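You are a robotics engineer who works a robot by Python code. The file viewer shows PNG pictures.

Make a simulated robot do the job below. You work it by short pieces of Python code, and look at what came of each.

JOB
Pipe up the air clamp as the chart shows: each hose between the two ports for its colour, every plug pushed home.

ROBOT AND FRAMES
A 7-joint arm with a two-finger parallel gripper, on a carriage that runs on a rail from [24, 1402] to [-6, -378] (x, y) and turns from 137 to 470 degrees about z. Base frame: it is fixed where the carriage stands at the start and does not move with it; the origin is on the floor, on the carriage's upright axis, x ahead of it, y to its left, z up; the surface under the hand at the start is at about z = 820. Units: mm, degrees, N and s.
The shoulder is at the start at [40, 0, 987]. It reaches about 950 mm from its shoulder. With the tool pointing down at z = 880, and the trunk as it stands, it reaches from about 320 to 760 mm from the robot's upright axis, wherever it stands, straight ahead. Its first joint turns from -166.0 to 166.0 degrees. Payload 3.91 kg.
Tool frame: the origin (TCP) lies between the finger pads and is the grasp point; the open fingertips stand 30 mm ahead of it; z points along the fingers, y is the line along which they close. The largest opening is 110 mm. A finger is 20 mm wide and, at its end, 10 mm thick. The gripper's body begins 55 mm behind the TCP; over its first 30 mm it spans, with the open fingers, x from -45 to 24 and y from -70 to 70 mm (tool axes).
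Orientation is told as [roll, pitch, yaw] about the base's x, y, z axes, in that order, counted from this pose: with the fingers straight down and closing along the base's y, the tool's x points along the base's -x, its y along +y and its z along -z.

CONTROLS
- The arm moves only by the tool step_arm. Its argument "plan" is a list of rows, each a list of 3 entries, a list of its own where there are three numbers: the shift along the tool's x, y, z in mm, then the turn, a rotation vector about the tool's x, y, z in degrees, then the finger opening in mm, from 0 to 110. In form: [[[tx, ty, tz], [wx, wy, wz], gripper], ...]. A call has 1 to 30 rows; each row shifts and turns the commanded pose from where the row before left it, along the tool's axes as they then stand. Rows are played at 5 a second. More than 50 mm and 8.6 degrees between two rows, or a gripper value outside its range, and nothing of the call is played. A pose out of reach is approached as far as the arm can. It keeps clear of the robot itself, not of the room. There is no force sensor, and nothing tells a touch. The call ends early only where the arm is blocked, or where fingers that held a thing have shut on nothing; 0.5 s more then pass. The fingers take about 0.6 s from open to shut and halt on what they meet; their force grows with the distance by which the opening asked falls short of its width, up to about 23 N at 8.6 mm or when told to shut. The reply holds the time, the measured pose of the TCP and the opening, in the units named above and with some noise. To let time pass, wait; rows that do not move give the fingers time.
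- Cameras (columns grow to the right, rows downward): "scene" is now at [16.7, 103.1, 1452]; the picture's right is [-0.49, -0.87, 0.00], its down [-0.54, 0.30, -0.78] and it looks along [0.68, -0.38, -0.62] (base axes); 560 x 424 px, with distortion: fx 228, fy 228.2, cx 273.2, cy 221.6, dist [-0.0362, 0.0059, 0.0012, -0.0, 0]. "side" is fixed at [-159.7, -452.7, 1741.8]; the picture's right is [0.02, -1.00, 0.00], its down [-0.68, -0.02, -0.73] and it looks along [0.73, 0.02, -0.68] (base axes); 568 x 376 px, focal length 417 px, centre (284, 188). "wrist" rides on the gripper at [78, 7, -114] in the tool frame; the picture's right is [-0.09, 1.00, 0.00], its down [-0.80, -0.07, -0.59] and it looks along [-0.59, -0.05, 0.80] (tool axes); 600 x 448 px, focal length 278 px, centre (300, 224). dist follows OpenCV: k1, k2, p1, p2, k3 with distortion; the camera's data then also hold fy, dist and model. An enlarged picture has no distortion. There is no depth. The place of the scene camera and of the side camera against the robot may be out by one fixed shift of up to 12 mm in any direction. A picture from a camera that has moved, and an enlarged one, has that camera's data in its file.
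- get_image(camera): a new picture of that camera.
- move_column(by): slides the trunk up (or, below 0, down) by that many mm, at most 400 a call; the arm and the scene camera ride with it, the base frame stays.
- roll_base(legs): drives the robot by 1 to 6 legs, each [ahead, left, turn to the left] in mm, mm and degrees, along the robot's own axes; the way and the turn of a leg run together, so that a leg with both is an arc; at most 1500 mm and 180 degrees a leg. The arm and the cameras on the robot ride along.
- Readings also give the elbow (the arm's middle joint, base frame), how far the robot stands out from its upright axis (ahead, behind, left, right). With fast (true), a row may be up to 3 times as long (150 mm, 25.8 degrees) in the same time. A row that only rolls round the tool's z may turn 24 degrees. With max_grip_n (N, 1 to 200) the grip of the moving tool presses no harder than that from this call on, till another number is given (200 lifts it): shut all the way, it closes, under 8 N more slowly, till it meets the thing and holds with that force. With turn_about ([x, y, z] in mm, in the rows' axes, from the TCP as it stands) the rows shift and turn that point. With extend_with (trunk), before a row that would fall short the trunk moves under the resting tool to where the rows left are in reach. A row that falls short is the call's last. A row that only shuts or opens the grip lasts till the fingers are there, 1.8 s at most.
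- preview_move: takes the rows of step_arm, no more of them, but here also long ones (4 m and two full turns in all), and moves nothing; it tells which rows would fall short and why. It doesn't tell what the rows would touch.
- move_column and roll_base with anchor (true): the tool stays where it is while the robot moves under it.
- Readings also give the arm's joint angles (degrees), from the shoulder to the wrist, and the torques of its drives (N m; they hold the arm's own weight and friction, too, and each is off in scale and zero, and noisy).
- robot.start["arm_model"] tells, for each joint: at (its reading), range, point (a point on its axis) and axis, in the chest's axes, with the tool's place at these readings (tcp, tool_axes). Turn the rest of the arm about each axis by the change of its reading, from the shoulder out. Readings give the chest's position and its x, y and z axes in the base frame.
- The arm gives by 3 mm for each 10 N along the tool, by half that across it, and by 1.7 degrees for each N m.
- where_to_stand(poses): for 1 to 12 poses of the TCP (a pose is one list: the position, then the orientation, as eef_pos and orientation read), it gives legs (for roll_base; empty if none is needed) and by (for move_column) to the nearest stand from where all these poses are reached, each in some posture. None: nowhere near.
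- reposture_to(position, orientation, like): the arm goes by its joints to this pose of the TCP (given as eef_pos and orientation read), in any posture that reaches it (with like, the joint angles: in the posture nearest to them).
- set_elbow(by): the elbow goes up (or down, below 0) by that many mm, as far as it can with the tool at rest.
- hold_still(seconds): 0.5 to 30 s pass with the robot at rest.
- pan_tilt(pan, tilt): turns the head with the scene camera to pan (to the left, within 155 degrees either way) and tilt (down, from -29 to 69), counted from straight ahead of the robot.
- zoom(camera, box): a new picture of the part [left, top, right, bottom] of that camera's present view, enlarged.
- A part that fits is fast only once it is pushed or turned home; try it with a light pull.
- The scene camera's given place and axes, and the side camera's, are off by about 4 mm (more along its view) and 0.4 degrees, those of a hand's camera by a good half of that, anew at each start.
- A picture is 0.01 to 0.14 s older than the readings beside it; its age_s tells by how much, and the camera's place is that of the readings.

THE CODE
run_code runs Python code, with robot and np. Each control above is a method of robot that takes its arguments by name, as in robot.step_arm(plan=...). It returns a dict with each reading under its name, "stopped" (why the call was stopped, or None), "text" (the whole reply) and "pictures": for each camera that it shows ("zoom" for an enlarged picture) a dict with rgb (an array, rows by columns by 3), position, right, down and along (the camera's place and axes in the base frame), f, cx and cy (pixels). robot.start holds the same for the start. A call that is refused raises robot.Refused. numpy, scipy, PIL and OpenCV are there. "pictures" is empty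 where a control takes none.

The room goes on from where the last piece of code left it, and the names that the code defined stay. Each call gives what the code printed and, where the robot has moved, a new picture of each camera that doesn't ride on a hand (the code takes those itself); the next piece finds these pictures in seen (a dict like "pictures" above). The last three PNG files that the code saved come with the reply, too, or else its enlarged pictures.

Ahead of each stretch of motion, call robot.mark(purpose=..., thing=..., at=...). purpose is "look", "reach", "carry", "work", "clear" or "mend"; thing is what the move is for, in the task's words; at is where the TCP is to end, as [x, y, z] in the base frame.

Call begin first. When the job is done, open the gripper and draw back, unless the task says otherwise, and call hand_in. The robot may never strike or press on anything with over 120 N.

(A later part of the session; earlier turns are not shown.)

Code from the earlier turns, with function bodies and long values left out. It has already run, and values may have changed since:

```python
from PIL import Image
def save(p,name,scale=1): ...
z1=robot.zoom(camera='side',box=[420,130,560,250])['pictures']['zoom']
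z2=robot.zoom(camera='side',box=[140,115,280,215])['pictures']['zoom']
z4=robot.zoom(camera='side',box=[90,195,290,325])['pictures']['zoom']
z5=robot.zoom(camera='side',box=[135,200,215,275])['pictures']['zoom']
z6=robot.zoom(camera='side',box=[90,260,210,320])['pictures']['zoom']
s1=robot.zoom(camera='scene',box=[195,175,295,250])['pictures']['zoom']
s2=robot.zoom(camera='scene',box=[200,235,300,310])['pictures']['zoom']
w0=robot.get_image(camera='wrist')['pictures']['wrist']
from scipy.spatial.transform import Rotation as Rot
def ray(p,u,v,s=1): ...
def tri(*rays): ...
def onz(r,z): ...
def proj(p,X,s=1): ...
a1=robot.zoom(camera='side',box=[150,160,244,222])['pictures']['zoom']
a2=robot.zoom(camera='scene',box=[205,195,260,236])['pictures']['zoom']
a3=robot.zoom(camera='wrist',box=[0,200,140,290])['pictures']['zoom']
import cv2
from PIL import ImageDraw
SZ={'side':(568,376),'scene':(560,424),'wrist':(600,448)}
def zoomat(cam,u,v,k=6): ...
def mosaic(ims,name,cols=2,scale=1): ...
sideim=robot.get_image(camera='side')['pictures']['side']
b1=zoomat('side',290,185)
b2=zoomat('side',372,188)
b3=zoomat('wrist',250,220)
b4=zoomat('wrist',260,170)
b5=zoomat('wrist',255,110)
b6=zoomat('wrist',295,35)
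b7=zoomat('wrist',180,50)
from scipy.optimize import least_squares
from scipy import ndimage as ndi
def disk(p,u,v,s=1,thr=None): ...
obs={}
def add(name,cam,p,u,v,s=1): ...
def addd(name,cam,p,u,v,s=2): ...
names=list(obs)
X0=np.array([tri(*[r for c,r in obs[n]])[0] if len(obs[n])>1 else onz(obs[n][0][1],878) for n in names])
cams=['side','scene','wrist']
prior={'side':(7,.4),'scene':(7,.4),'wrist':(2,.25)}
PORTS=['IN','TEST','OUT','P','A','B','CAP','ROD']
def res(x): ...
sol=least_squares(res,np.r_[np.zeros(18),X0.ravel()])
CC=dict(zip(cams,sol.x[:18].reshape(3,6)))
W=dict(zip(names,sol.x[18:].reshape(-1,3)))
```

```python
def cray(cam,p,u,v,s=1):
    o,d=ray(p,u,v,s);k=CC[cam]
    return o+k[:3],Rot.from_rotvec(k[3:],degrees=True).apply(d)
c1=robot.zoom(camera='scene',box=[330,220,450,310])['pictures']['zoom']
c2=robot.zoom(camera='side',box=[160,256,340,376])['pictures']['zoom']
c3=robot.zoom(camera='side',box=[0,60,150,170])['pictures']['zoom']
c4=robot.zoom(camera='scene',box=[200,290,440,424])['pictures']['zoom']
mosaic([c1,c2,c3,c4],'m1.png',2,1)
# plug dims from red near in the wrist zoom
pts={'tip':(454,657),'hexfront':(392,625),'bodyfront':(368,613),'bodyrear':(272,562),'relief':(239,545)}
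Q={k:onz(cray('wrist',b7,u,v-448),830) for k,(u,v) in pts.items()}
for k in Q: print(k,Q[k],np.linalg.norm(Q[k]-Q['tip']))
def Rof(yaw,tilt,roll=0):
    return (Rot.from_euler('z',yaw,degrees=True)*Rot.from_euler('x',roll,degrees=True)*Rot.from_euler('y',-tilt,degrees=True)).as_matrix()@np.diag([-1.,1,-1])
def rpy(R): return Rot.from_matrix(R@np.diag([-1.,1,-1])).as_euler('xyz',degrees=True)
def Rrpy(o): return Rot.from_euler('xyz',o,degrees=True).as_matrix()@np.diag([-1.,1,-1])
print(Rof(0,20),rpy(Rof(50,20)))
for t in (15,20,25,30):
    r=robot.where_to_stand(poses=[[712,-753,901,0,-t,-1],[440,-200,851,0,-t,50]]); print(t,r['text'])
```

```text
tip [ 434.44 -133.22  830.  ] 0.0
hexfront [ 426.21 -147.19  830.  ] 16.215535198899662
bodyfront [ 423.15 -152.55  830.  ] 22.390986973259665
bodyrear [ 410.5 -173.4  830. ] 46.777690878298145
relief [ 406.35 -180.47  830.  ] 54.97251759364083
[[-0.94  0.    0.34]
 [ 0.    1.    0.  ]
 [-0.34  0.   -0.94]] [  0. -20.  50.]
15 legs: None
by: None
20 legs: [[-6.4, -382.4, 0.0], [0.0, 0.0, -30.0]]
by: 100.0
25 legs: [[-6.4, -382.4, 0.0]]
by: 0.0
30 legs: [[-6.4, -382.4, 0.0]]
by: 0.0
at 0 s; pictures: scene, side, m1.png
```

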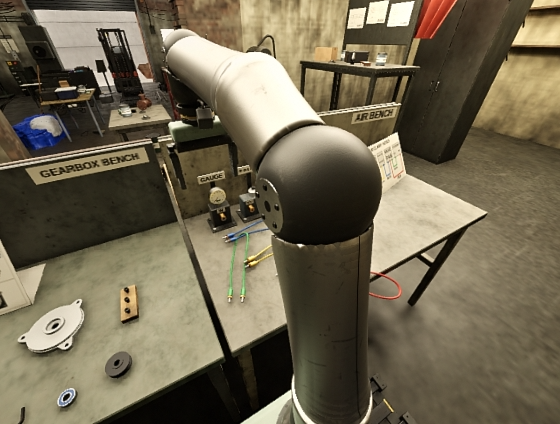

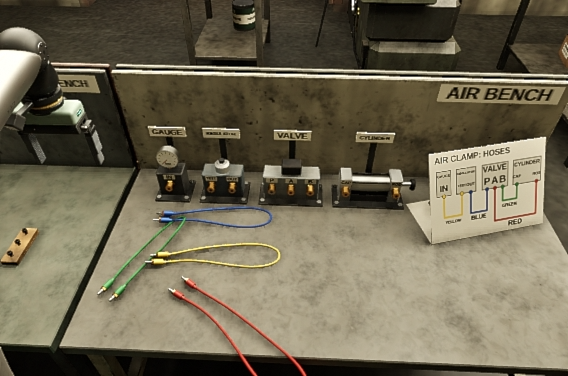

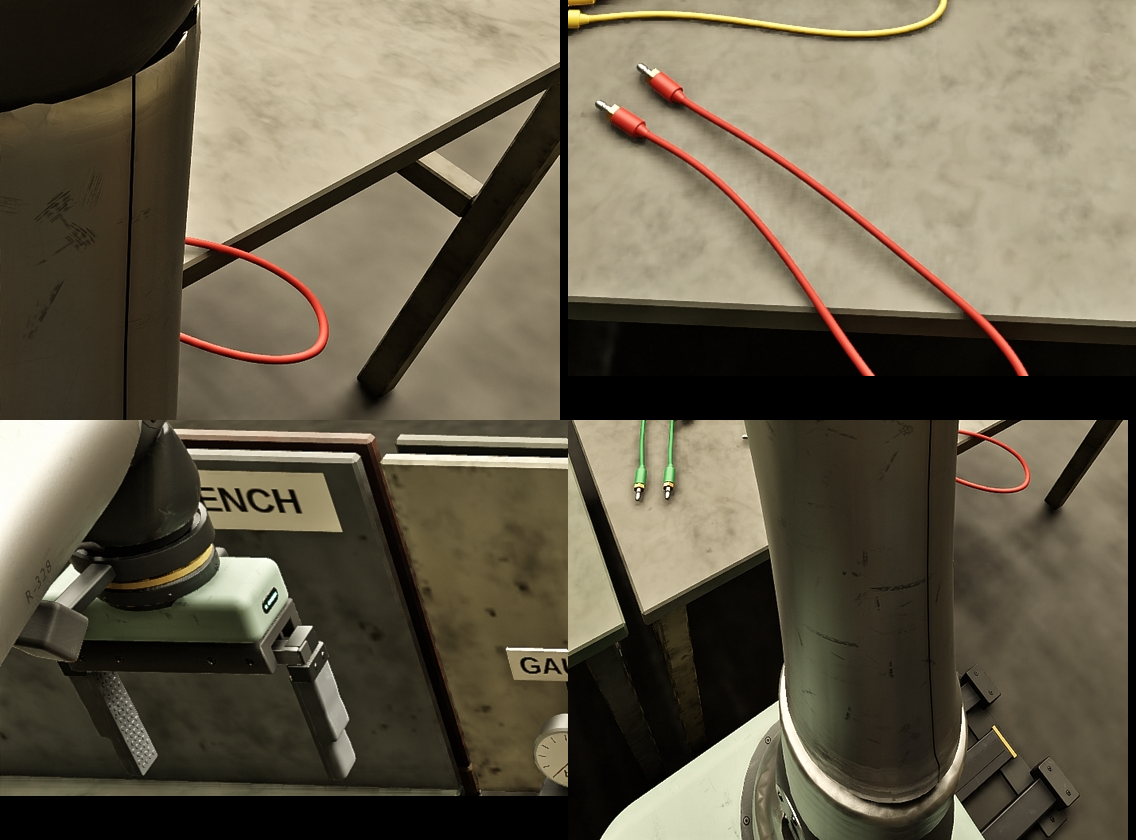

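```python
for z in (820,790,760,730):
    print(z,[onz(cray('scene',c1,u,v),z) for u,v in [(324,335),(280,359),(182,340),(230,250)]])
for z in (827,800): print('chest',[onz(cray('scene',c4,u-568,v-420),z) for u,v in [(960,772),(1010,838),(778,702),(630,805)]])
print('edge',onz(cray('side',c2,0,297),821),onz(cray('side',c2,567,320),821))
def plen(pp,z=825,p=z4,s=2):
    X=np.array([onz(cray('side',p,u,v,s),z) for u,v in pp]); return X,np.linalg.norm(np.diff(X,axis=0),axis=1).sum()
print('blue',*plen([(482,112),(640,93),(860,80),(960,88),(1020,112),(1028,140),(990,172),(880,188),(760,175),(620,152),(466,150)]))
print('yel',*plen([(458,343),(650,308),(900,286),(1000,295),(1060,322),(1074,355),(1030,400),(920,415),(750,398),(570,379),(434,387)]))
print('green',*plen([(135,482),(200,405),(330,280),(460,165),(520,131),(538,142),(480,230),(410,312),(320,393),(200,518)]))
print('red',*plen([(692-568,103),(800-568,175),(900-568,255),(975-568,315)],p=c2,s=1),*plen([(650-568,135),(730-568,185),(785-568,260),(820-568,305)],p=c2,s=1))
print('gauge dial ctr',tri(cray('side',z2,123,168),cray('scene',s1,256,254,2)))
print('unit corner',tri(cray('side',a1,75,168,2),cray('scene',a2,133,324,2)))
print('chart',onz(cray('side',z1,141,357),821),onz(cray('side',z1,62,232),821),onz(cray('side',z1,490,293),821))
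```

```text
820 [array([ 181.07, -452.87,  820.  ]), array([ 183.33, -409.83,  820.  ]), array([ 226.99, -362.42,  820.  ]), array([ 264.89, -455.05,  820.  ])]
790 [array([ 189.15, -479.45,  790.  ]), array([ 191.52, -434.37,  790.  ]), array([ 237.24, -384.72,  790.  ]), array([ 276.94, -481.73,  790.  ])]
760 [array([ 197.22, -506.03,  760.  ]), array([ 199.7 , -458.92,  760.  ]), array([ 247.49, -407.02,  760.  ]), array([ 288.98, -508.42,  760.  ])]
730 [array([ 205.3 , -532.61,  730.  ]), array([ 207.89, -483.46,  730.  ]), array([ 257.75, -429.32,  730.  ]), array([ 301.03, -535.1 ,  730.  ])]
chest [array([   4.61, -121.59,  827.  ]), array([ -46.81, -125.47,  827.  ]), array([131.58,  -3.46, 827.  ]), array([131.81, 152.79, 827.  ])]
chest [array([   4.36, -131.5 ,  800.  ]), array([ -49.28, -135.56,  800.  ]), array([136.8 ,  -8.29, 800.  ]), array([137.04, 154.69, 800.  ])]
edge [ 275.66 -147.63  821.  ] [ 270.87 -560.26  821.  ]
blue [[ 702.    -89.39  825.  ]
 [ 718.58 -171.16  825.  ]
 [ 731.97 -288.37  825.  ]
 [ 727.65 -342.87  825.  ]
 [ 710.89 -376.16  825.  ]
 [ 690.75 -381.48  825.  ]
 [ 667.54 -362.89  825.  ]
 [ 654.72 -306.76  825.  ]
 [ 661.77 -243.57  825.  ]
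 [ 675.59 -168.03  825.  ]
 [ 674.5   -87.03  825.  ]] 622.8760659625698
yel [[ 548.39 -111.66  825.  ]
 [ 572.72 -201.21  825.  ]
 [ 590.34 -323.01  825.  ]
 [ 586.17 -373.02  825.  ]
 [ 570.22 -403.44  825.  ]
 [ 550.28 -411.05  825.  ]
 [ 522.99 -391.14  825.  ]
 [ 512.72 -339.58  825.  ]
 [ 520.09 -257.9   825.  ]
 [ 528.57 -170.17  825.  ]
 [ 521.9  -106.19  825.  ]] 642.5703070178703
green [[ 464.15   18.81  825.  ]
 [ 508.07    2.2   825.  ]
 [ 585.45  -39.09  825.  ]
 [ 663.89  -86.28  825.  ]
 [ 688.89 -112.51  825.  ]
 [ 681.34 -123.62  825.  ]
 [ 620.12 -106.49  825.  ]
 [ 566.62  -83.75  825.  ]
 [ 516.74  -52.75  825.  ]
 [ 445.78  -17.07  825.  ]] 535.7300917403883
red [[ 439.69 -209.81  825.  ]
 [ 377.08 -305.83  825.  ]
 [ 313.28 -388.08  825.  ]
 [ 269.25 -444.85  825.  ]] 290.56839532006774 [[ 408.98 -181.47  825.  ]
 [ 366.83 -252.48  825.  ]
 [ 306.79 -302.93  825.  ]
 [ 273.29 -332.57  825.  ]] 205.7234901181293
gauge dial ctr (array([794.13, -70.2 , 958.74]), [0.3, 0.3])
unit corner (array([777.65, -32.63, 916.97]), [0.0, 0.0])
chart [ 610.03 -842.87  821.  ] [ 768.1  -800.82  821.  ] [  698.71 -1192.77   821.  ]
at 0 s; pictures: none, as the robot has not moved
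```

```python
for i in range(4):
    r=robot.get_image(camera='wrist'); p=r['pictures']['wrist']
    print({k:v for k,v in r.items() if k not in('pictures','text')} if i==0 else (r.get('eef_pos'),r.get('orientation')), p['position'],list(p['along']))
print(r['text'])
Q2={k:onz(cray('wrist',b7,u,v-448),830) for k,(u,v) in {'tip':(399,825),'relief':(200,705)}.items()}
d=Q2['tip']-Q2['relief'];print(Q2,np.degrees(np.arctan2(d[1],d[0])),np.linalg.norm(d))
f1=zoomat('wrist',195,190);f2=zoomat('wrist',415,175)
mosaic([f1,f2],'m1.png',2,1)
```

```text
{'stopped': None, 'taken': ''} [ 413.3   16.8 1345.2] [np.float64(0.5915), np.float64(-0.0504), np.float64(-0.8047)]
(None, None) [ 413.3   16.8 1345.2] [np.float64(0.5915), np.float64(-0.0504), np.float64(-0.8047)]
(None, None) [ 413.3   16.8 1345.2] [np.float64(0.5915), np.float64(-0.0504), np.float64(-0.8047)]
(None, None) [ 413.3   16.8 1345.2] [np.float64(0.5915), np.float64(-0.0504), np.float64(-0.8047)]
taken
{'tip': array([ 471.4 , -159.44,  830.  ]), 'relief': array([ 439.19, -203.28,  830.  ])} 53.70318515517178 54.40689528516722
at 0 s; pictures: m1.png
```

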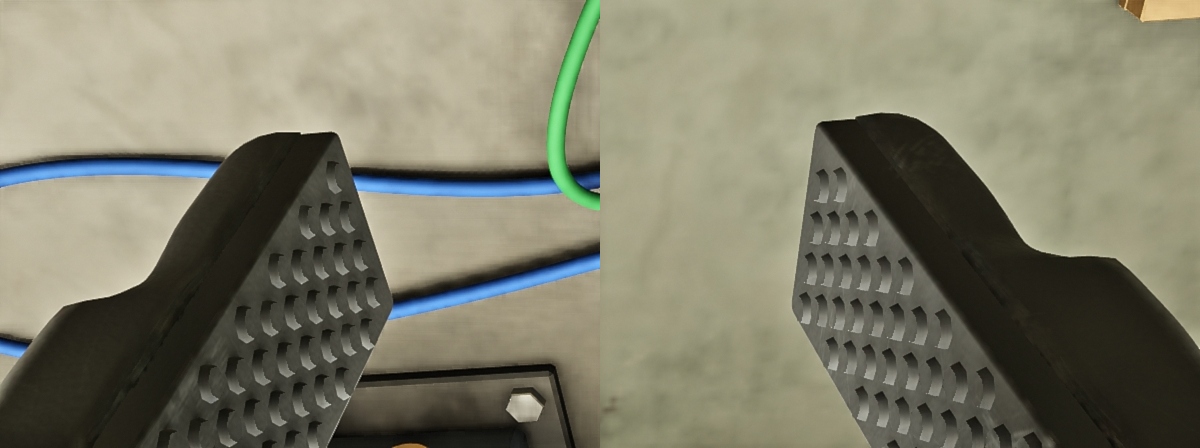

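```python
st={'p':np.array(robot.start['eef_pos']),'R':Rrpy(robot.start['orientation']),'g':110.0}
p0=st['p'];R0=st['R']
camT=dict(position=R0.T@(w0['position']-p0),right=R0.T@w0['right'],down=R0.T@w0['down'],along=R0.T@w0['along'])
print({k:list(np.round(v,4)) for k,v in camT.items()})
for p,u,v,y in [(f1,336,130,-55),(f1,394,310,-55),(f2,218,120,55),(f2,191,305,55)]:
    o,d=ray(p,u,v); o=R0.T@(o-p0); d=R0.T@d
    print(o+d*(y-o[1])/d[1])
robot.mark(purpose='reach',thing='red hose plug',at=[484,-368,1231])
r=robot.roll_base(legs=[[-6.3,-377,0]]); print(r['text'])
w1=robot.get_image(camera='wrist')['pictures']['wrist']; save(w1,'w.png',2)
```

```text
{'position': [np.float64(77.6126), np.float64(7.364), np.float64(-114.2873)], 'right': [np.float64(-0.0848), np.float64(0.9964), np.float64(0.0005)], 'down': [np.float64(-0.8017), np.float64(-0.068), np.float64(-0.5937)], 'along': [np.float64(-0.5916), np.float64(-0.0508), np.float64(0.8046)]}
[ 11.48 -55.    29.84]
[ -8.69 -55.    29.68]
[15.28 55.   22.66]
[-3.23 55.   23.  ]
time_s: 2.5
eef_pos: [485.6, -366.5, 1231.0]
orientation: [0.2, 0.0, -0.2]
gripper_width: 110.3
joint angles: [1.3, 9.3, 3.1, 73.9, -0.5, 96.8, 1.7]
joint torques: [0.05, -13.75, -0.07, -8.24, 0.01, 0.1, 0.01]
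elbow: [132.6, -374.6, 1354.2]
trunk travel left (down, up): [-432.0, 158.0]
robot x, y, heading: [-4.3, -377.4, -0.1]
stands out: [537.0, 209.0, 1988.0, 215.0]
chest position: [-6.8, -374.7, 987.5]
chest axes: [[1.0, -0.0042, 0.0], [0.0042, 1.0, 0.0001], [0.0, -0.0001, 1.0]]
head pan, tilt: [-29.1, 38.5]
at 3 s; pictures: scene, side, w.png
```

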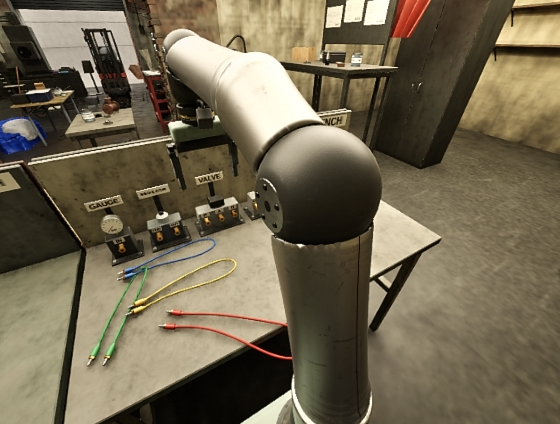

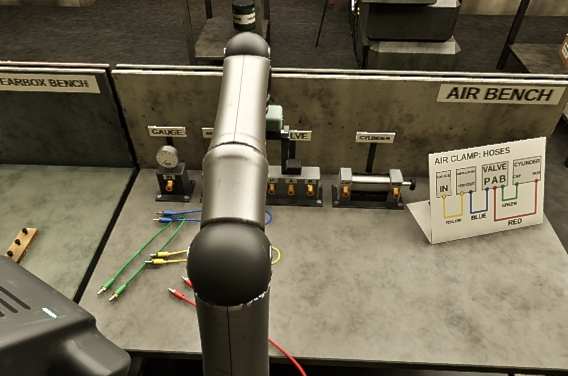

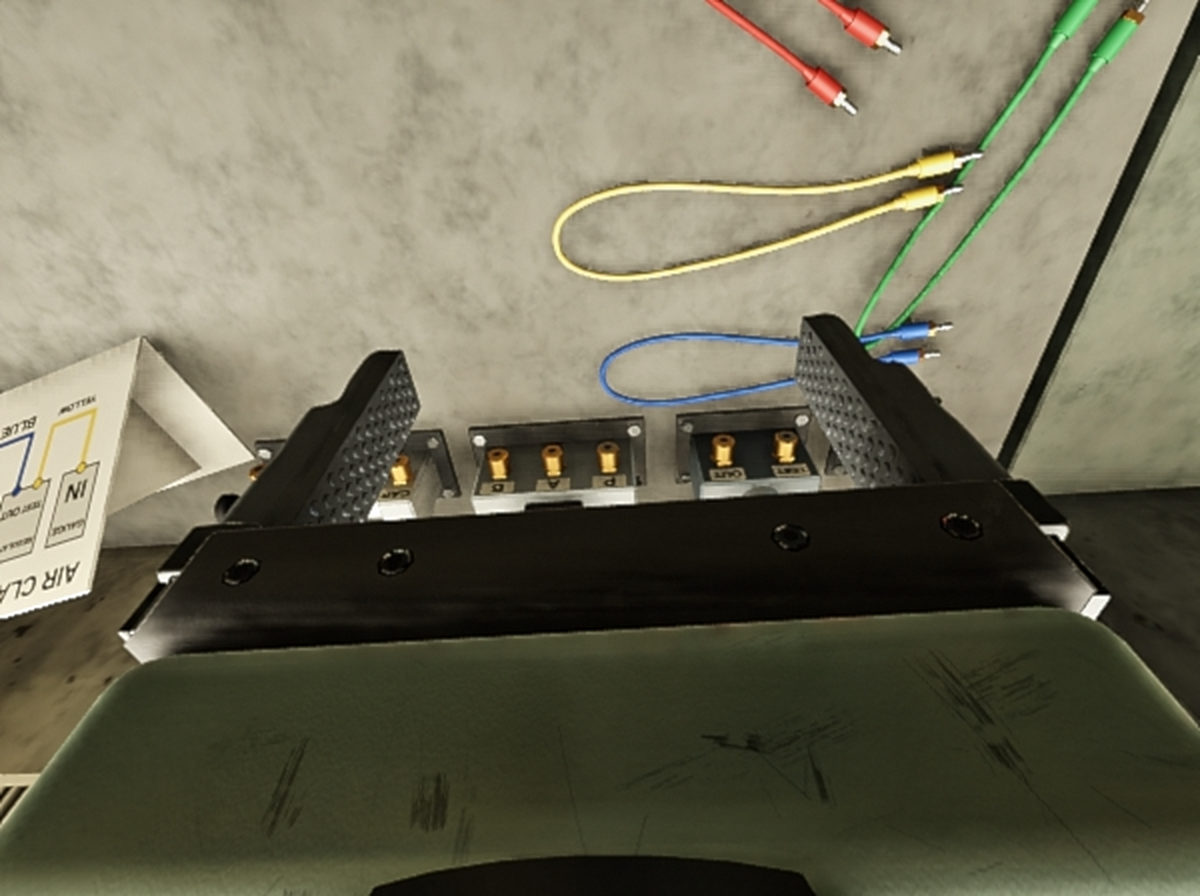

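```python
def upd(r):
    st['mp']=np.array(r['eef_pos']);st['mR']=Rrpy(r['orientation']);st['r']=r
upd(r)
print('cam in tool',st['mR'].T@(w1['position']-st['mp']),st['mR'].T@w1['along']*100)
def camR(p): return np.array([p['right'],p['down'],p['along']]).T
# observations: name, cam, view key, position, cam axes, ray in world
OB=[]
capic={'side':a1,'scene':a2,'wrist':w0}
for n in obs:
    for c,(o,d) in obs[n]: OB.append((n,c,c+'0',o,camR(capic[c]),d))
CM={c:np.r_[camR(capic[c]).T@CC[c][:3],camR(capic[c]).T@CC[c][3:]] for c in cams}
def fix(cam,p):
    q=dict(p);R=camR(p);k=CM[cam]
    q['position']=p['position']+R@k[:3];R2=R@Rot.from_rotvec(k[3:],degrees=True).as_matrix()
    q['right'],q['down'],q['along']=R2.T;q['raw']=p;q['cam']=cam
    return q
def projd(p,X):
    d=np.array(X)-p['position'];z=d@p['along'];x=d@p['right']/z;y=d@p['down']/z
    if 'dist' in p:
        k1,k2,p1,p2,k3=p['dist'];r2=x*x+y*y;f=1+k1*r2+k2*r2*r2
        x,y=x*f+2*p1*x*y+p2*(r2+2*x*x),y*f+p1*(r2+2*y*y)+2*p2*x*y
    return p['cx']+p['f']*x,p['cy']+p.get('fy',p['f'])*y
def get(cam): return fix(cam,robot.get_image(camera=cam)['pictures'][cam])
def look(cam,X,k=6):
    u,v=projd(get(cam),X); return fix(cam,zoomat(cam,u,v,k))
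def marked(p,pts,col=(255,0,255),r=3):
    im=Image.fromarray(p['rgb']);D=ImageDraw.Draw(im)
    for X in pts:
        u,v=proj(p,X);D.line([u-r,v,u+r,v],fill=col);D.line([u,v-r,u,v+r],fill=col)
    return im
def seeport(cam,n,view,keep=True):
    p=look(cam,W[n]);u,v=proj(p,W[n])
    a,b,m=disk(p,u,v)
    print(n,cam,round(a-u,1),round(b-v,1),m)
    o,d=ray(p['raw'],a,b)
    if keep: OB.append((n,cam,view,o,camR(p['raw']),d))
    im=marked(p,[W[n]]);ImageDraw.Draw(im).ellipse([a-2,b-2,a+2,b+2],outline=(0,255,0))
    return im.crop((int(u)-100,int(v)-100,int(u)+100,int(v)+100))
ims=[seeport('wrist',n,'wrist1') for n in ['TEST','OUT','P','A','B']]+[seeport('scene',n,'scene1') for n in ['IN','TEST','OUT','P','A','B']]
mosaic(ims,'m1.png',6,1)
```

```text
cam in tool [  76.72    7.23 -113.28] [-59.18  -5.45  80.43]
TEST wrist -4.8 1.3 241
OUT wrist -4.6 1.4 243
P wrist -3.7 1.4 212
A wrist -3.7 1.7 218
B wrist -3.6 1.6 225
IN scene 1.6 -0.2 119
TEST scene 1.7 -0.5 98
OUT scene 2.0 -0.2 94
P scene 1.8 -0.1 82
A scene 1.4 -0.0 79
B scene 1.4 -0.4 69
at 3 s; pictures: m1.png
```

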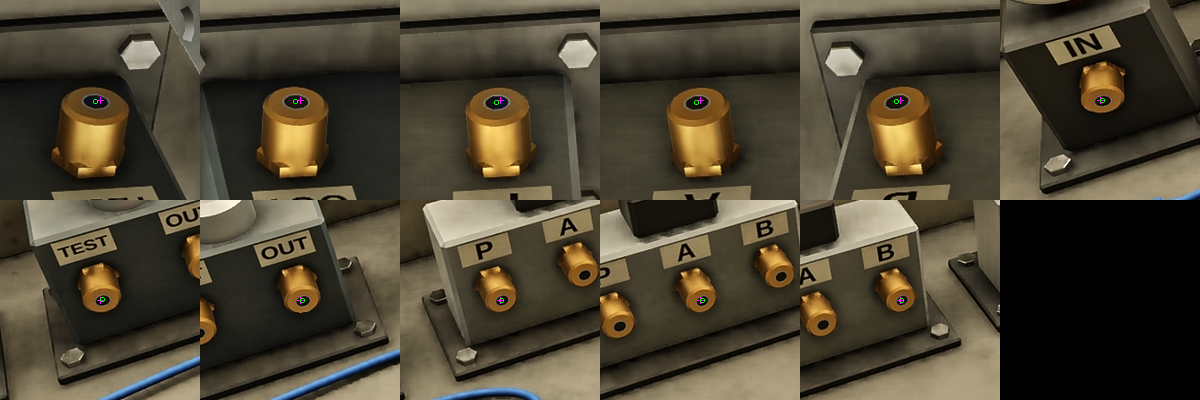

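```python
MR=np.diag([-1.,1,-1])@camR(w0); u_,s_,vt=np.linalg.svd(MR); MR=u_@vt
MPs=[camT['position'],st['mR'].T@(w1['position']-st['mp'])]
MP=np.array([77.7,7.1,-113.9])
def toolof(p):
    p=p.get('raw',p);R=camR(p)@MR.T;u_,s_,vt=np.linalg.svd(R);R=u_@vt
    return p['position']-R@MP,R
def pose(): return toolof(robot.get_image(camera='wrist')['pictures']['wrist'])
def bundle(verbose=True):
    global CM
    nm=sorted(set(o[0] for o in OB));views=sorted(set(o[2] for o in OB))
    ni=np.array([nm.index(o[0]) for o in OB]);ci=np.array([cams.index(o[1]) for o in OB]);vi=np.array([views.index(o[2]) for o in OB])
    O=np.array([o[3] for o in OB]);RR=np.array([o[4] for o in OB]);D=np.array([o[5] for o in OB])
    sg=np.array([0.15 if o[0] in PORTS else 0.6 for o in OB]);pi=[nm.index(n) for n in PORTS]
    pr=np.array([[prior[c][0]]*3+[prior[c][1]]*3 for c in cams]);nv=len(views)
    def f(x):
        C=x[:18].reshape(3,6);V=x[18:18+3*nv].reshape(-1,3);X=x[18+3*nv:].reshape(-1,3)
        o=O+np.einsum('nij,nj->ni',RR,C[ci,:3])+V[vi]
        d=Rot.from_rotvec(np.einsum('nij,nj->ni',RR,C[ci,3:]),degrees=True).apply(D)
        z=X[pi,2]
        return np.r_[(C/pr).ravel(),V.ravel()/0.25,(np.cross(X[ni]-o,d)/sg[:,None]).ravel(),(z-z.mean())/0.1]
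    s=least_squares(f,np.r_[np.ravel([CM[c] for c in cams]),np.zeros(3*nv),np.ravel([W[n] for n in nm])])
    CM=dict(zip(cams,s.x[:18].reshape(3,6)));W.update(zip(nm,s.x[18+3*nv:].reshape(-1,3)))
    if verbose:
        print('cost',s.cost,len(OB));print(s.x[:18].reshape(3,6));print(dict(zip(views,s.x[18:18+3*nv].reshape(-1,3))))
        for n in PORTS: print(n,W[n])
bundle(); print({n:W[n] for n in ['rF','rN','gL','bF','bolt1']}); print(pose()[0],rpy(pose()[1]))
from scipy.interpolate import PchipInterpolator
def rows_for(wps,p0=None,R0=None,g0=None,v=42,w=8.0,acc=14):
    """wps: list of (pos,R,grip); smooth path with ease in and out"""
    p0=st['p'] if p0 is None else p0;R0=st['R'] if R0 is None else R0;g0=st['g'] if g0 is None else g0
    P=np.array([p0]+[a[0] for a in wps],float);E=np.array([rpy(R0)]+[rpy(a[1]) for a in wps]);E[:,2]=np.unwrap(E[:,2],period=360)
    G=np.array([g0]+[a[2] for a in wps],float)
    c=np.maximum(np.linalg.norm(np.diff(P,axis=0),axis=1),np.linalg.norm(np.diff(E,axis=0),axis=1)*v/w*0.7)+1e-3
    t=np.r_[0,np.cumsum(c)];F=PchipInterpolator(t,np.c_[P,E,G]);T=np.linspace(0,t[-1],1500);Y=F(T)
    Rs=Rot.from_euler('xyz',Y[:,3:6],degrees=True)
    ds=np.maximum(np.linalg.norm(np.diff(Y[:,:3],axis=0),axis=1),np.degrees((Rs[:-1].inv()*Rs[1:]).magnitude())*v/w)+1e-9
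    S=np.r_[0,np.cumsum(ds)]
    n=1
    while True:
        k=np.arange(n);sp=np.minimum(v,np.minimum(k+0.7,n-1-k+0.5)*acc)
        if sp.sum()>=S[-1]: break
        n+=1
    Y=F(np.interp(np.cumsum(sp)/sp.sum()*S[-1],S,T));rows=[];p,R=p0,R0
    for y in Y:
        Rn=Rrpy(y[3:6]);rows.append([[float(a) for a in R.T@(y[:3]-p)],[float(a) for a in Rot.from_matrix(R.T@Rn).as_rotvec(degrees=True)],float(np.clip(round(y[6],1),0,110))]);p,R=y[:3],Rn
    return rows
def play(rows,**kw):
    for i in range(0,len(rows),30):
        part=rows[i:i+30];r=robot.step_arm(plan=part,**kw);upd(r)
        for a,b,g in part:
            st['p']=st['p']+st['R']@np.array(a);st['R']=st['R']@Rot.from_rotvec(b,degrees=True).as_matrix();st['g']=g
        p,R=pose()
        print(len(part),'rows t',r['time_s'],'at',p,rpy(R),'err',p-st['p'],rpy(R)-rpy(st['R']),'read-cam',st['mp']-p,'grip',r['gripper_width'],'J',r['joint angles'],'tq',r['joint torques'])
        if r['stopped'] or np.linalg.norm(p-st['p'])>12: print('STOP',r['text']);raise RuntimeError('stopped')
    return r
def go(wps,kw={},**k): return play(rows_for(wps,**k),**kw)
def grip(g,**kw): return play([[[0,0,0],[0,0,0],g]],**kw)
def prev(wps):
    rows=[];p,R=st['p'],st['R']
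    for q,Rn,g in wps:
        rows.append([[float(a) for a in R.T@(np.array(q)-p)],[float(a) for a in Rot.from_matrix(R.T@Rn).as_rotvec(degrees=True)],g]);p,R=np.array(q),Rn
    print(robot.preview_move(plan=rows)['text'])
st['p'],st['R']=pose()
def dirv(yaw): return np.array([np.cos(np.radians(yaw)),np.sin(np.radians(yaw)),0])
PY=-0.93;AX=dirv(PY);LAT=dirv(PY+90);UP=np.array([0,0,1.])
def tcp_for(tip,yaw,tilt,back=35,dz=26):
    R=Rof(yaw,tilt);return np.array(tip)-back*dirv(yaw)-dz*R[:,2],R
for tl in (20,23,26):
    pg,Rg=tcp_for(W['rF'],53.7,tl);pi_,Ri=tcp_for(W['ROD']+24*AX,PY,tl)
    print(tl,pg,pi_)
    prev([(pg-80*Rg[:,2],Rg,40),(pg,Rg,40),(pg+80*UP,Rg,40),(pi_-70*AX,Ri,40),(pi_,Ri,40)])
```

```text
cost 9.669388266475716 58
[[-5.89 -1.87 -2.31  0.08 -0.19 -0.3 ]
 [-1.83  6.53 -7.63 -0.   -0.17  0.18]
 [-0.95  0.5   0.62  0.08  0.14 -0.01]]
{'scene0': array([-0.1 ,  0.08, -0.09]), 'scene1': array([ 0.09, -0.07,  0.09]), 'side0': array([-0.  ,  0.01,  0.  ]), 'wrist0': array([ 0.12, -0.1 ,  0.  ]), 'wrist1': array([-0.11,  0.08, -0.01])}
IN [754.34 -69.9  879.35]
TEST [ 752.51 -198.03  879.35]
OUT [ 751.42 -262.15  879.35]
P [ 749.71 -382.28  879.37]
A [ 748.81 -440.19  879.36]
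B [ 748.11 -498.24  879.35]
CAP [ 746.49 -605.27  879.33]
ROD [ 743.95 -755.37  879.35]
{'rF': array([ 473.85, -160.05,  828.5 ]), 'rN': array([ 436.62, -133.8 ,  828.93]), 'gL': array([414.7 ,  41.53, 827.51]), 'bF': array([697.33, -36.31, 831.84]), 'bolt1': array([769.5 , -27.27, 831.18])}
[ 486.61 -366.95 1230.44] [-0.04 -0.02 -0.28]
20 [ 447.87 -195.42  852.93] [ 724.06 -755.04  903.78]
every row is in reach
23 [ 447.12 -196.44  852.43] [ 722.79 -755.02  903.28]
every row is in reach
26 [ 446.39 -197.44  851.87] [ 721.56 -755.    902.72]
every row is in reach
at 3 s; pictures: scene, side
```

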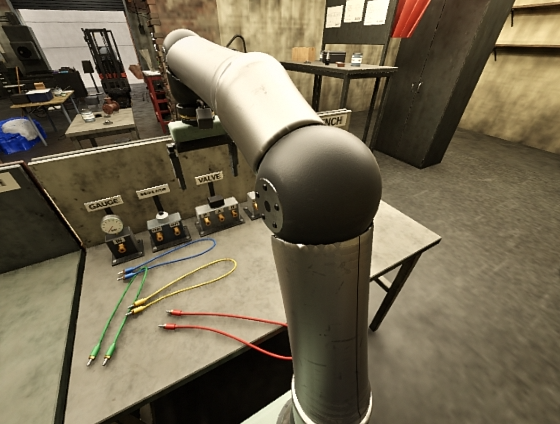

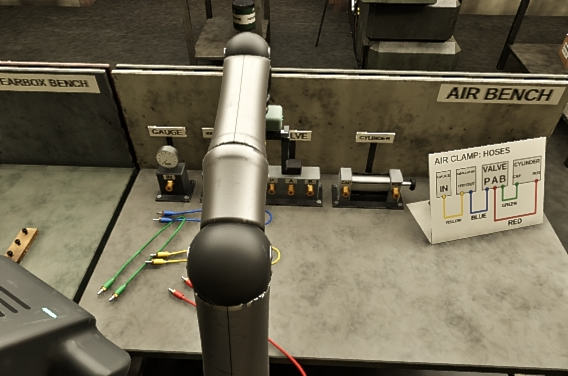

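```python
TL=22
pg,Rg=tcp_for(W['rF'],53.7,TL)
robot.mark(purpose='reach',thing='red hose plug',at=[float(a) for a in pg])
go([(pg-50*Rg[:,2],Rg,38)])
w=get('wrist');c=W['rF']-25*dirv(53.7)
pw=look('wrist',c,3.5);ps=look('scene',c,6)
pts=[W['rF']-k*dirv(53.7) for k in (0,16,22,47,55)]
mosaic([marked(w,pts),marked(pw,pts),marked(ps,pts)],'m1.png',2,1)
```

```text
12 rows t 5.3 at [ 433.88 -211.18  900.61] [ -0.05 -22.25  53.52] err [-2.4   0.03  1.65] [-0.05 -0.25 -0.18] read-cam [-0.88 -0.02 -1.51] grip 38.8 J [0.1, 12.7, 17.9, 130.1, 25.7, 21.9, -59.7] tq [0.44, -12.88, 0.48, -5.85, 0.22, -0.2, -0.02]
at 5 s; pictures: scene, side, m1.png
```

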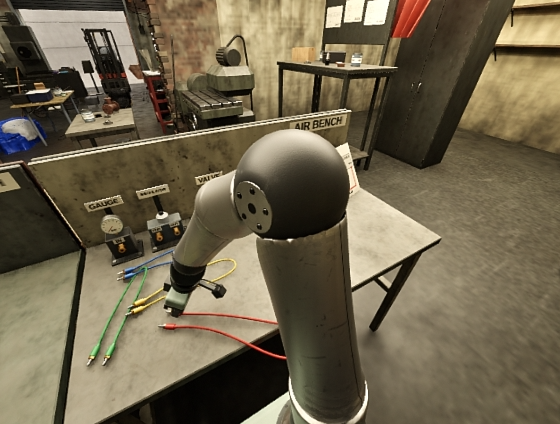

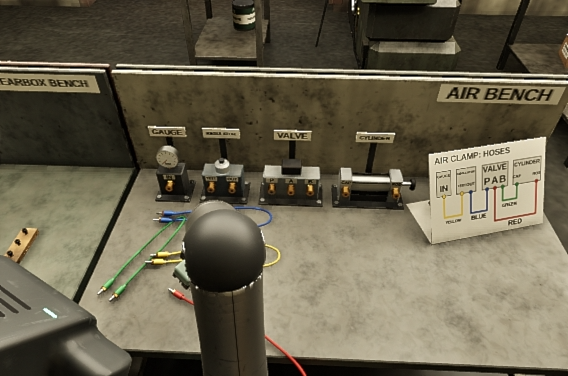

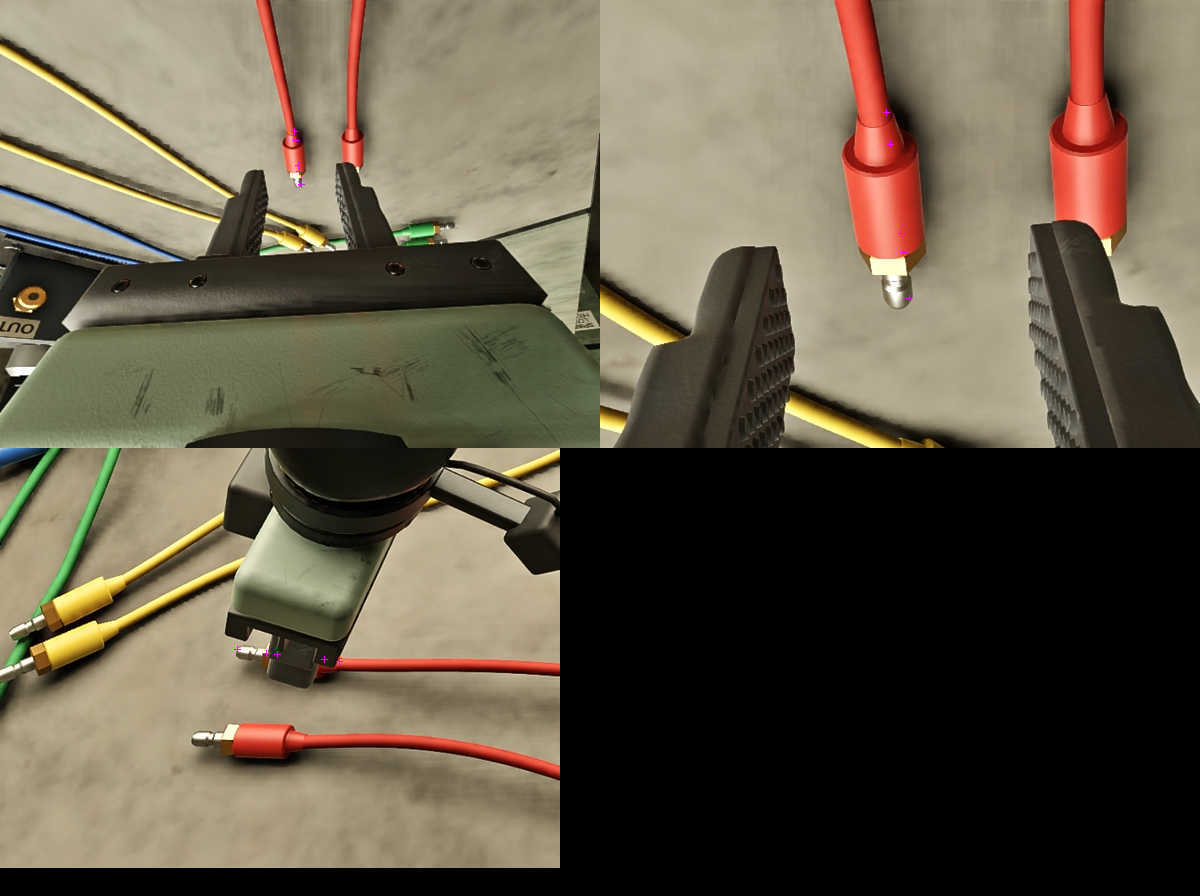

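```python
DIM=dict(rn=3.7,sh=17.,sb=23.,se=48.,rb=8.3,sc=56.,rc0=5.0,rc1=3.8,rt=2.4,stp=4.)
def axis(yaw,pit): return np.cos(np.radians(pit))*dirv(yaw)+np.sin(np.radians(pit))*UP
def prof(D): return [(0,D['rt'],D['stp'],D['rn']),(D['stp'],D['rn'],D['sh'],D['rn']),(D['sh'],D['rb'],D['sb'],D['rb']),(D['sb'],D['rb'],D['se'],D['rb']),(D['se'],D['rc0'],D['sc'],D['rc1']),(D['sc'],3.2,D['sc']+30,3.2)]
def samples(x,o,D):
    tip=x[:3];a=axis(x[3],x[4]);w=o-tip;e1=w-(w@a)*a;dd=np.linalg.norm(e1);e1/=dd;e2=np.cross(a,e1);so=-(w@a)
    P=[];T=[];K=[]
    def side(s0,r0,s1,r1,fr,k):
        m=(r1-r0)/(s1-s0);c=np.clip((r0+m*(so-s0))/dd,-.95,.95)
        for sg in(1,-1):
            n=c*e1+sg*np.sqrt(1-c*c)*e2
            for f in fr: P.append(tip-a*(s0+f*(s1-s0))+n*(r0+f*(r1-r0)));T.append(-a+n*m);K.append(k)
    def circ(s,r,angs,k):
        for t in np.radians(angs): P.append(tip-a*s+r*(np.cos(t)*e1+np.sin(t)*e2));T.append(-np.sin(t)*e1+np.cos(t)*e2);K.append(k)
    pf=prof(D)
    side(*pf[0],[.3,.7],'n');side(*pf[1],[.1,.2,.3,.65,.75,.85],'n');side(*pf[3],np.linspace(.12,.92,12),'b');side(*pf[4],[.3,.5,.7,.9],'c')
    circ(0,D['rt'],np.linspace(-50,50,5)+(0 if so>0 else 180),'n')
    circ(D['sb'],D['rb'],np.linspace(-60,60,9),'f')
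    circ(D['se'],D['rb'],np.linspace(-70,70,11) if so<D['se'] else np.r_[np.linspace(-70,70,9),np.linspace(95,265,16)],'r')
    return np.array(P),np.array(T),np.array(K)
def visible(x,p,P,D):
    o=p['position'];tip=x[:3];a=axis(x[3],x[4]);d=o-P;d/=np.linalg.norm(d,axis=1)[:,None]
    Q=P[:,None]+d[:,None]*np.arange(0.8,130,0.8)[None,:,None];s=-(Q-tip)@a;rr=np.linalg.norm(Q-tip+s[...,None]*a,axis=2)
    hid=np.zeros(len(P),bool)
    for s0,r0,s1,r1 in prof(D): hid|=((s>s0)&(s<s1)&(rr<r0+(r1-r0)*(s-s0)/(s1-s0)-0.15)).any(1)
    if 'tool' in p:
        tp,tR,g=p['tool'];L=(Q-tp)@tR;ay=np.abs(L[...,1])
        hid|=((np.abs(L[...,0])<11)&(ay>g/2-0.3)&(ay<g/2+np.where(L[...,2]>8,12,19))&(L[...,2]<31)&(L[...,2]>-60)).any(1)
        if p['cam']!='wrist': hid|=((np.abs(L[...,0])<27)&(ay<76)&(L[...,2]<-42)&(L[...,2]>-200)).any(1)
    return ~hid
def pj(p,X):
    d=np.atleast_2d(X)-p['position'];z=d@p['along'];return np.c_[p['cx']+p['f']*(d@p['right'])/z,p['cy']+p['f']*(d@p['down'])/z]
def fitplug(x0,pics,free=(),ranges=(3,2,1.2,.7,.5,.5),pri=(8,8,8,10,10),xp=None,D0=None):
    D=dict(D0 or DIM);x=np.array(x0,float);xp=np.array(x0 if xp is None else xp,float)
    ims=[cv2.GaussianBlur(cv2.cvtColor(p['rgb'],cv2.COLOR_RGB2LAB).astype(np.float32)*np.float32([.6,1.5,1.5]),(0,0),0.9) for p in pics]
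    for rg in ranges:
        M=[]
        for p,im in zip(pics,ims):
            P,T,K=samples(x,p['position'],D);vis=visible(x,p,P,D);uv=pj(p,P);t=pj(p,P+.1*T)-uv;t/=np.linalg.norm(t,axis=1)[:,None];n=np.c_[-t[:,1],t[:,0]]
            sc=p['f']/((x[:3]-p['position'])@p['along']);h=max(2.,rg*sc);k=np.arange(-h-1,h+1.01,.25)
            pr=0
            for j in(-1,0,1):
                q=uv[:,None]+n[:,None]*k[None,:,None]+j*t[:,None];pr=pr+cv2.remap(im,q[...,0].astype(np.float32),q[...,1].astype(np.float32),cv2.INTER_CUBIC)/3
            g=np.linalg.norm(pr[:,4:]-pr[:,:-4],axis=2);kk=k[2:-2];b=(g*np.exp(-.5*(kk/(1.3*h))**2)).argmax(1)
            H,Wd=im.shape[:2];ok=vis&(g.max(1)>3)&(uv.min(1)>h)&(uv[:,0]<Wd-h)&(uv[:,1]<H-h)
            M.append((ok,uv+n*kk[b][:,None],n,sc))
        def f(y):
            D2=dict(D);D2.update(zip(free,y[5:]));r=[(y[:5]-xp)/np.array(pri),(y[5:]-np.array([DIM[k] for k in free]))/2]
            for p,(ok,q,n,sc) in zip(pics,M):
                e=((pj(p,samples(y[:5],p['position'],D2)[0])-q)*n).sum(1)[ok];c=max(.5,rg*sc*.2)
                r.append(np.sign(e)*np.sqrt(np.log1p((e/c)**2))*c/.7)
            return np.concatenate(r)
        s=least_squares(f,np.r_[x,[D[k] for k in free]],max_nfev=15);x=s.x[:5];D.update(zip(free,s.x[5:]))
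    sd=np.sqrt(np.diag(np.linalg.inv(s.jac.T@s.jac)))
    out=[]
    for p,(ok,q,n,sc) in zip(pics,M):
        uv=pj(p,samples(x,p['position'],D)[0]);c=(uv.min(0)+uv.max(0))/2;h=int(max(uv.max(0)-uv.min(0))*.7);l,t=int(c[0])-h,int(c[1])-h;S=560/(2*h)
        im=Image.fromarray(p['rgb']).crop((l,t,l+2*h,t+2*h)).resize((560,560),Image.BICUBIC);Dr=ImageDraw.Draw(im)
        for (u,v),k in zip((uv-[l,t]+.5)*S-.5,ok):
            if k: Dr.ellipse([u-1.5,v-1.5,u+1.5,v+1.5],fill=(0,255,255))
        out.append(im)
    print('plug',x,'sd',sd[:5],{k:round(float(D[k]),2) for k in free})
    return x,out,D
def lookt(cam,X,k=6):
    p=look(cam,X,k);p['tool']=(*pose(),st['r']['gripper_width']);return p
c=W['rN']-28*dirv(59)
pics=[lookt('wrist',c,5),lookt('scene',c),lookt('side',c)]
xN,o1,D=fitplug([*W['rN'],59,0],pics,free=('rn','sb','se','rb','rc0','rc1'))
c=W['rF']-28*dirv(54)
pics=[lookt('wrist',c,5),lookt('scene',c)]
xF,o2,D=fitplug([*(W['rF']+[2,-1.5,-1]),54,0],pics,free=('rn','sb','se','rb','rc0','rc1'))
mosaic(o1+o2,'m1.png',3,1)
ims=[seeport('scene',n,'scene2',False) for n in ['IN','TEST','OUT']]+[seeport('side',n,'side2',False) for n in ['IN','ROD']]
```

```text
plug [ 439.41 -132.61  823.19   59.5     0.06] sd [0.12 0.17 0.18 0.09 0.29] {'rn': 3.03, 'sb': 19.02, 'se': 43.74, 'rb': 7.73, 'rc0': 5.33, 'rc1': 2.87}
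plug [ 476.18 -161.2   828.88   53.48    1.39] sd [0.33 0.39 0.4  0.07 0.43] {'rn': 3.46, 'sb': 22.66, 'se': 45.59, 'rb': 7.53, 'rc0': 5.28, 'rc1': 2.98}
IN scene -0.1 0.5 118
TEST scene 0.0 0.8 101
OUT scene -0.0 0.3 92
IN side 0.2 -0.2 127
ROD side 0.1 0.0 143
at 5 s; pictures: m1.png
```

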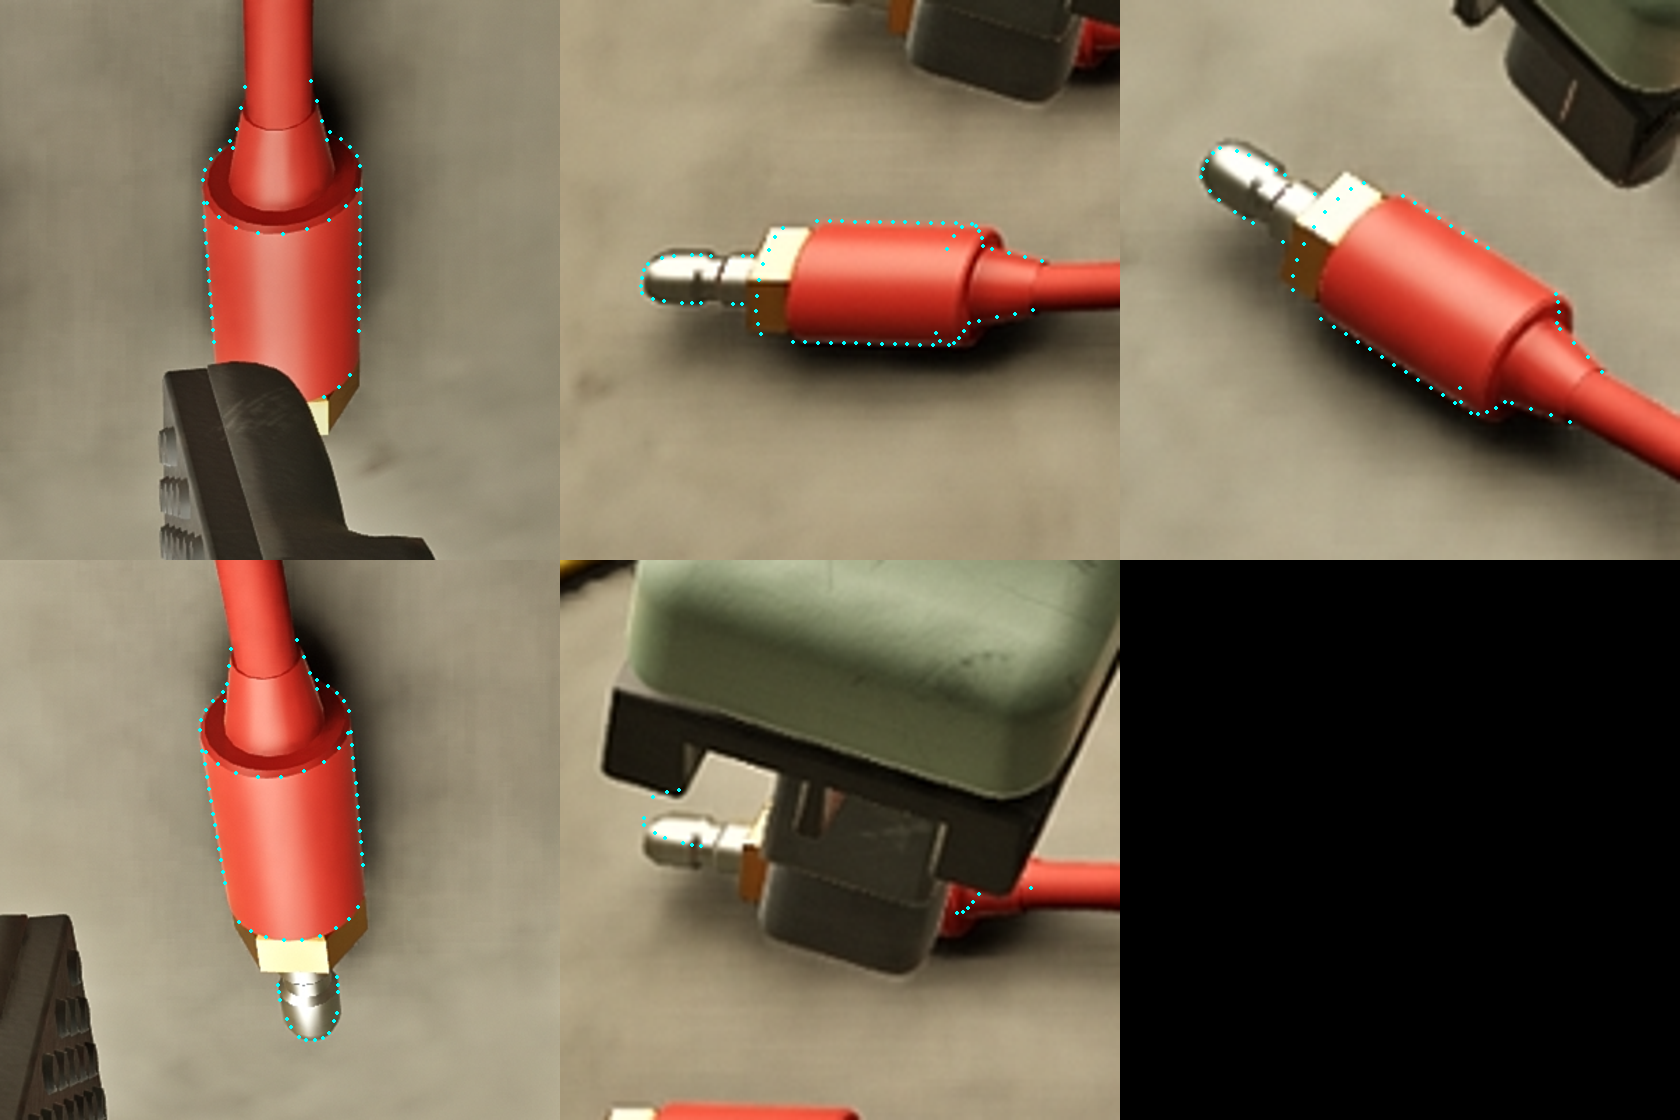

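```python
DIM.update(rn=3.4,sh=16,sb=22,se=46,rb=7.7,sc=54,rc0=5.3,rc1=3.6,rt=2.3,stp=3.5)
FR=('rn','sb','se','rb','rc0','rc1')
outs=[]
for n,yaw,pic in [('rN',59.4,b7),('rF',53.7,b7),('gR',None,b6),('gL',None,b6)]:
    p=fix('wrist',pic)
    if yaw is None:
        e=onz(ray(p,*{'gR':(199,726-448),'gL':(346,792-448)}[n]),W[n][2]);d=W[n]-e;yaw=np.degrees(np.arctan2(d[1],d[0]))
    x,o,D=fitplug([*W[n],yaw,0],[p],free=FR,pri=(5,5,.02,10,.3),ranges=(1.5,1,.7,.5,.5));outs+=o
mosaic(outs,'m1.png',2,1)
```

```text
plug [ 435.51 -134.36  828.93   59.95   -0.  ] sd [0.08 0.1  0.02 0.13 0.3 ] {'rn': 3.02, 'sb': 20.61, 'se': 44.41, 'rb': 7.57, 'rc0': 5.18, 'rc1': 2.87}
plug [ 472.94 -160.21  828.5    54.03   -0.01] sd [0.1  0.13 0.02 0.15 0.3 ] {'rn': 3.12, 'sb': 20.92, 'se': 44.87, 'rb': 7.51, 'rc0': 5.13, 'rc1': 3.09}
plug [396.56   6.06 827.22 151.96   0.03] sd [0.06 0.06 0.02 0.1  0.29] {'rn': 1.73, 'sb': 22.51, 'se': 46.13, 'rb': 7.53, 'rc0': 4.97, 'rc1': 3.42}
plug [414.34  41.9  827.51 152.54   0.02] sd [0.07 0.07 0.02 0.11 0.29] {'rn': 1.71, 'sb': 22.52, 'se': 46.12, 'rb': 7.48, 'rc0': 4.89, 'rc1': 3.49}
at 5 s; pictures: m1.png
```

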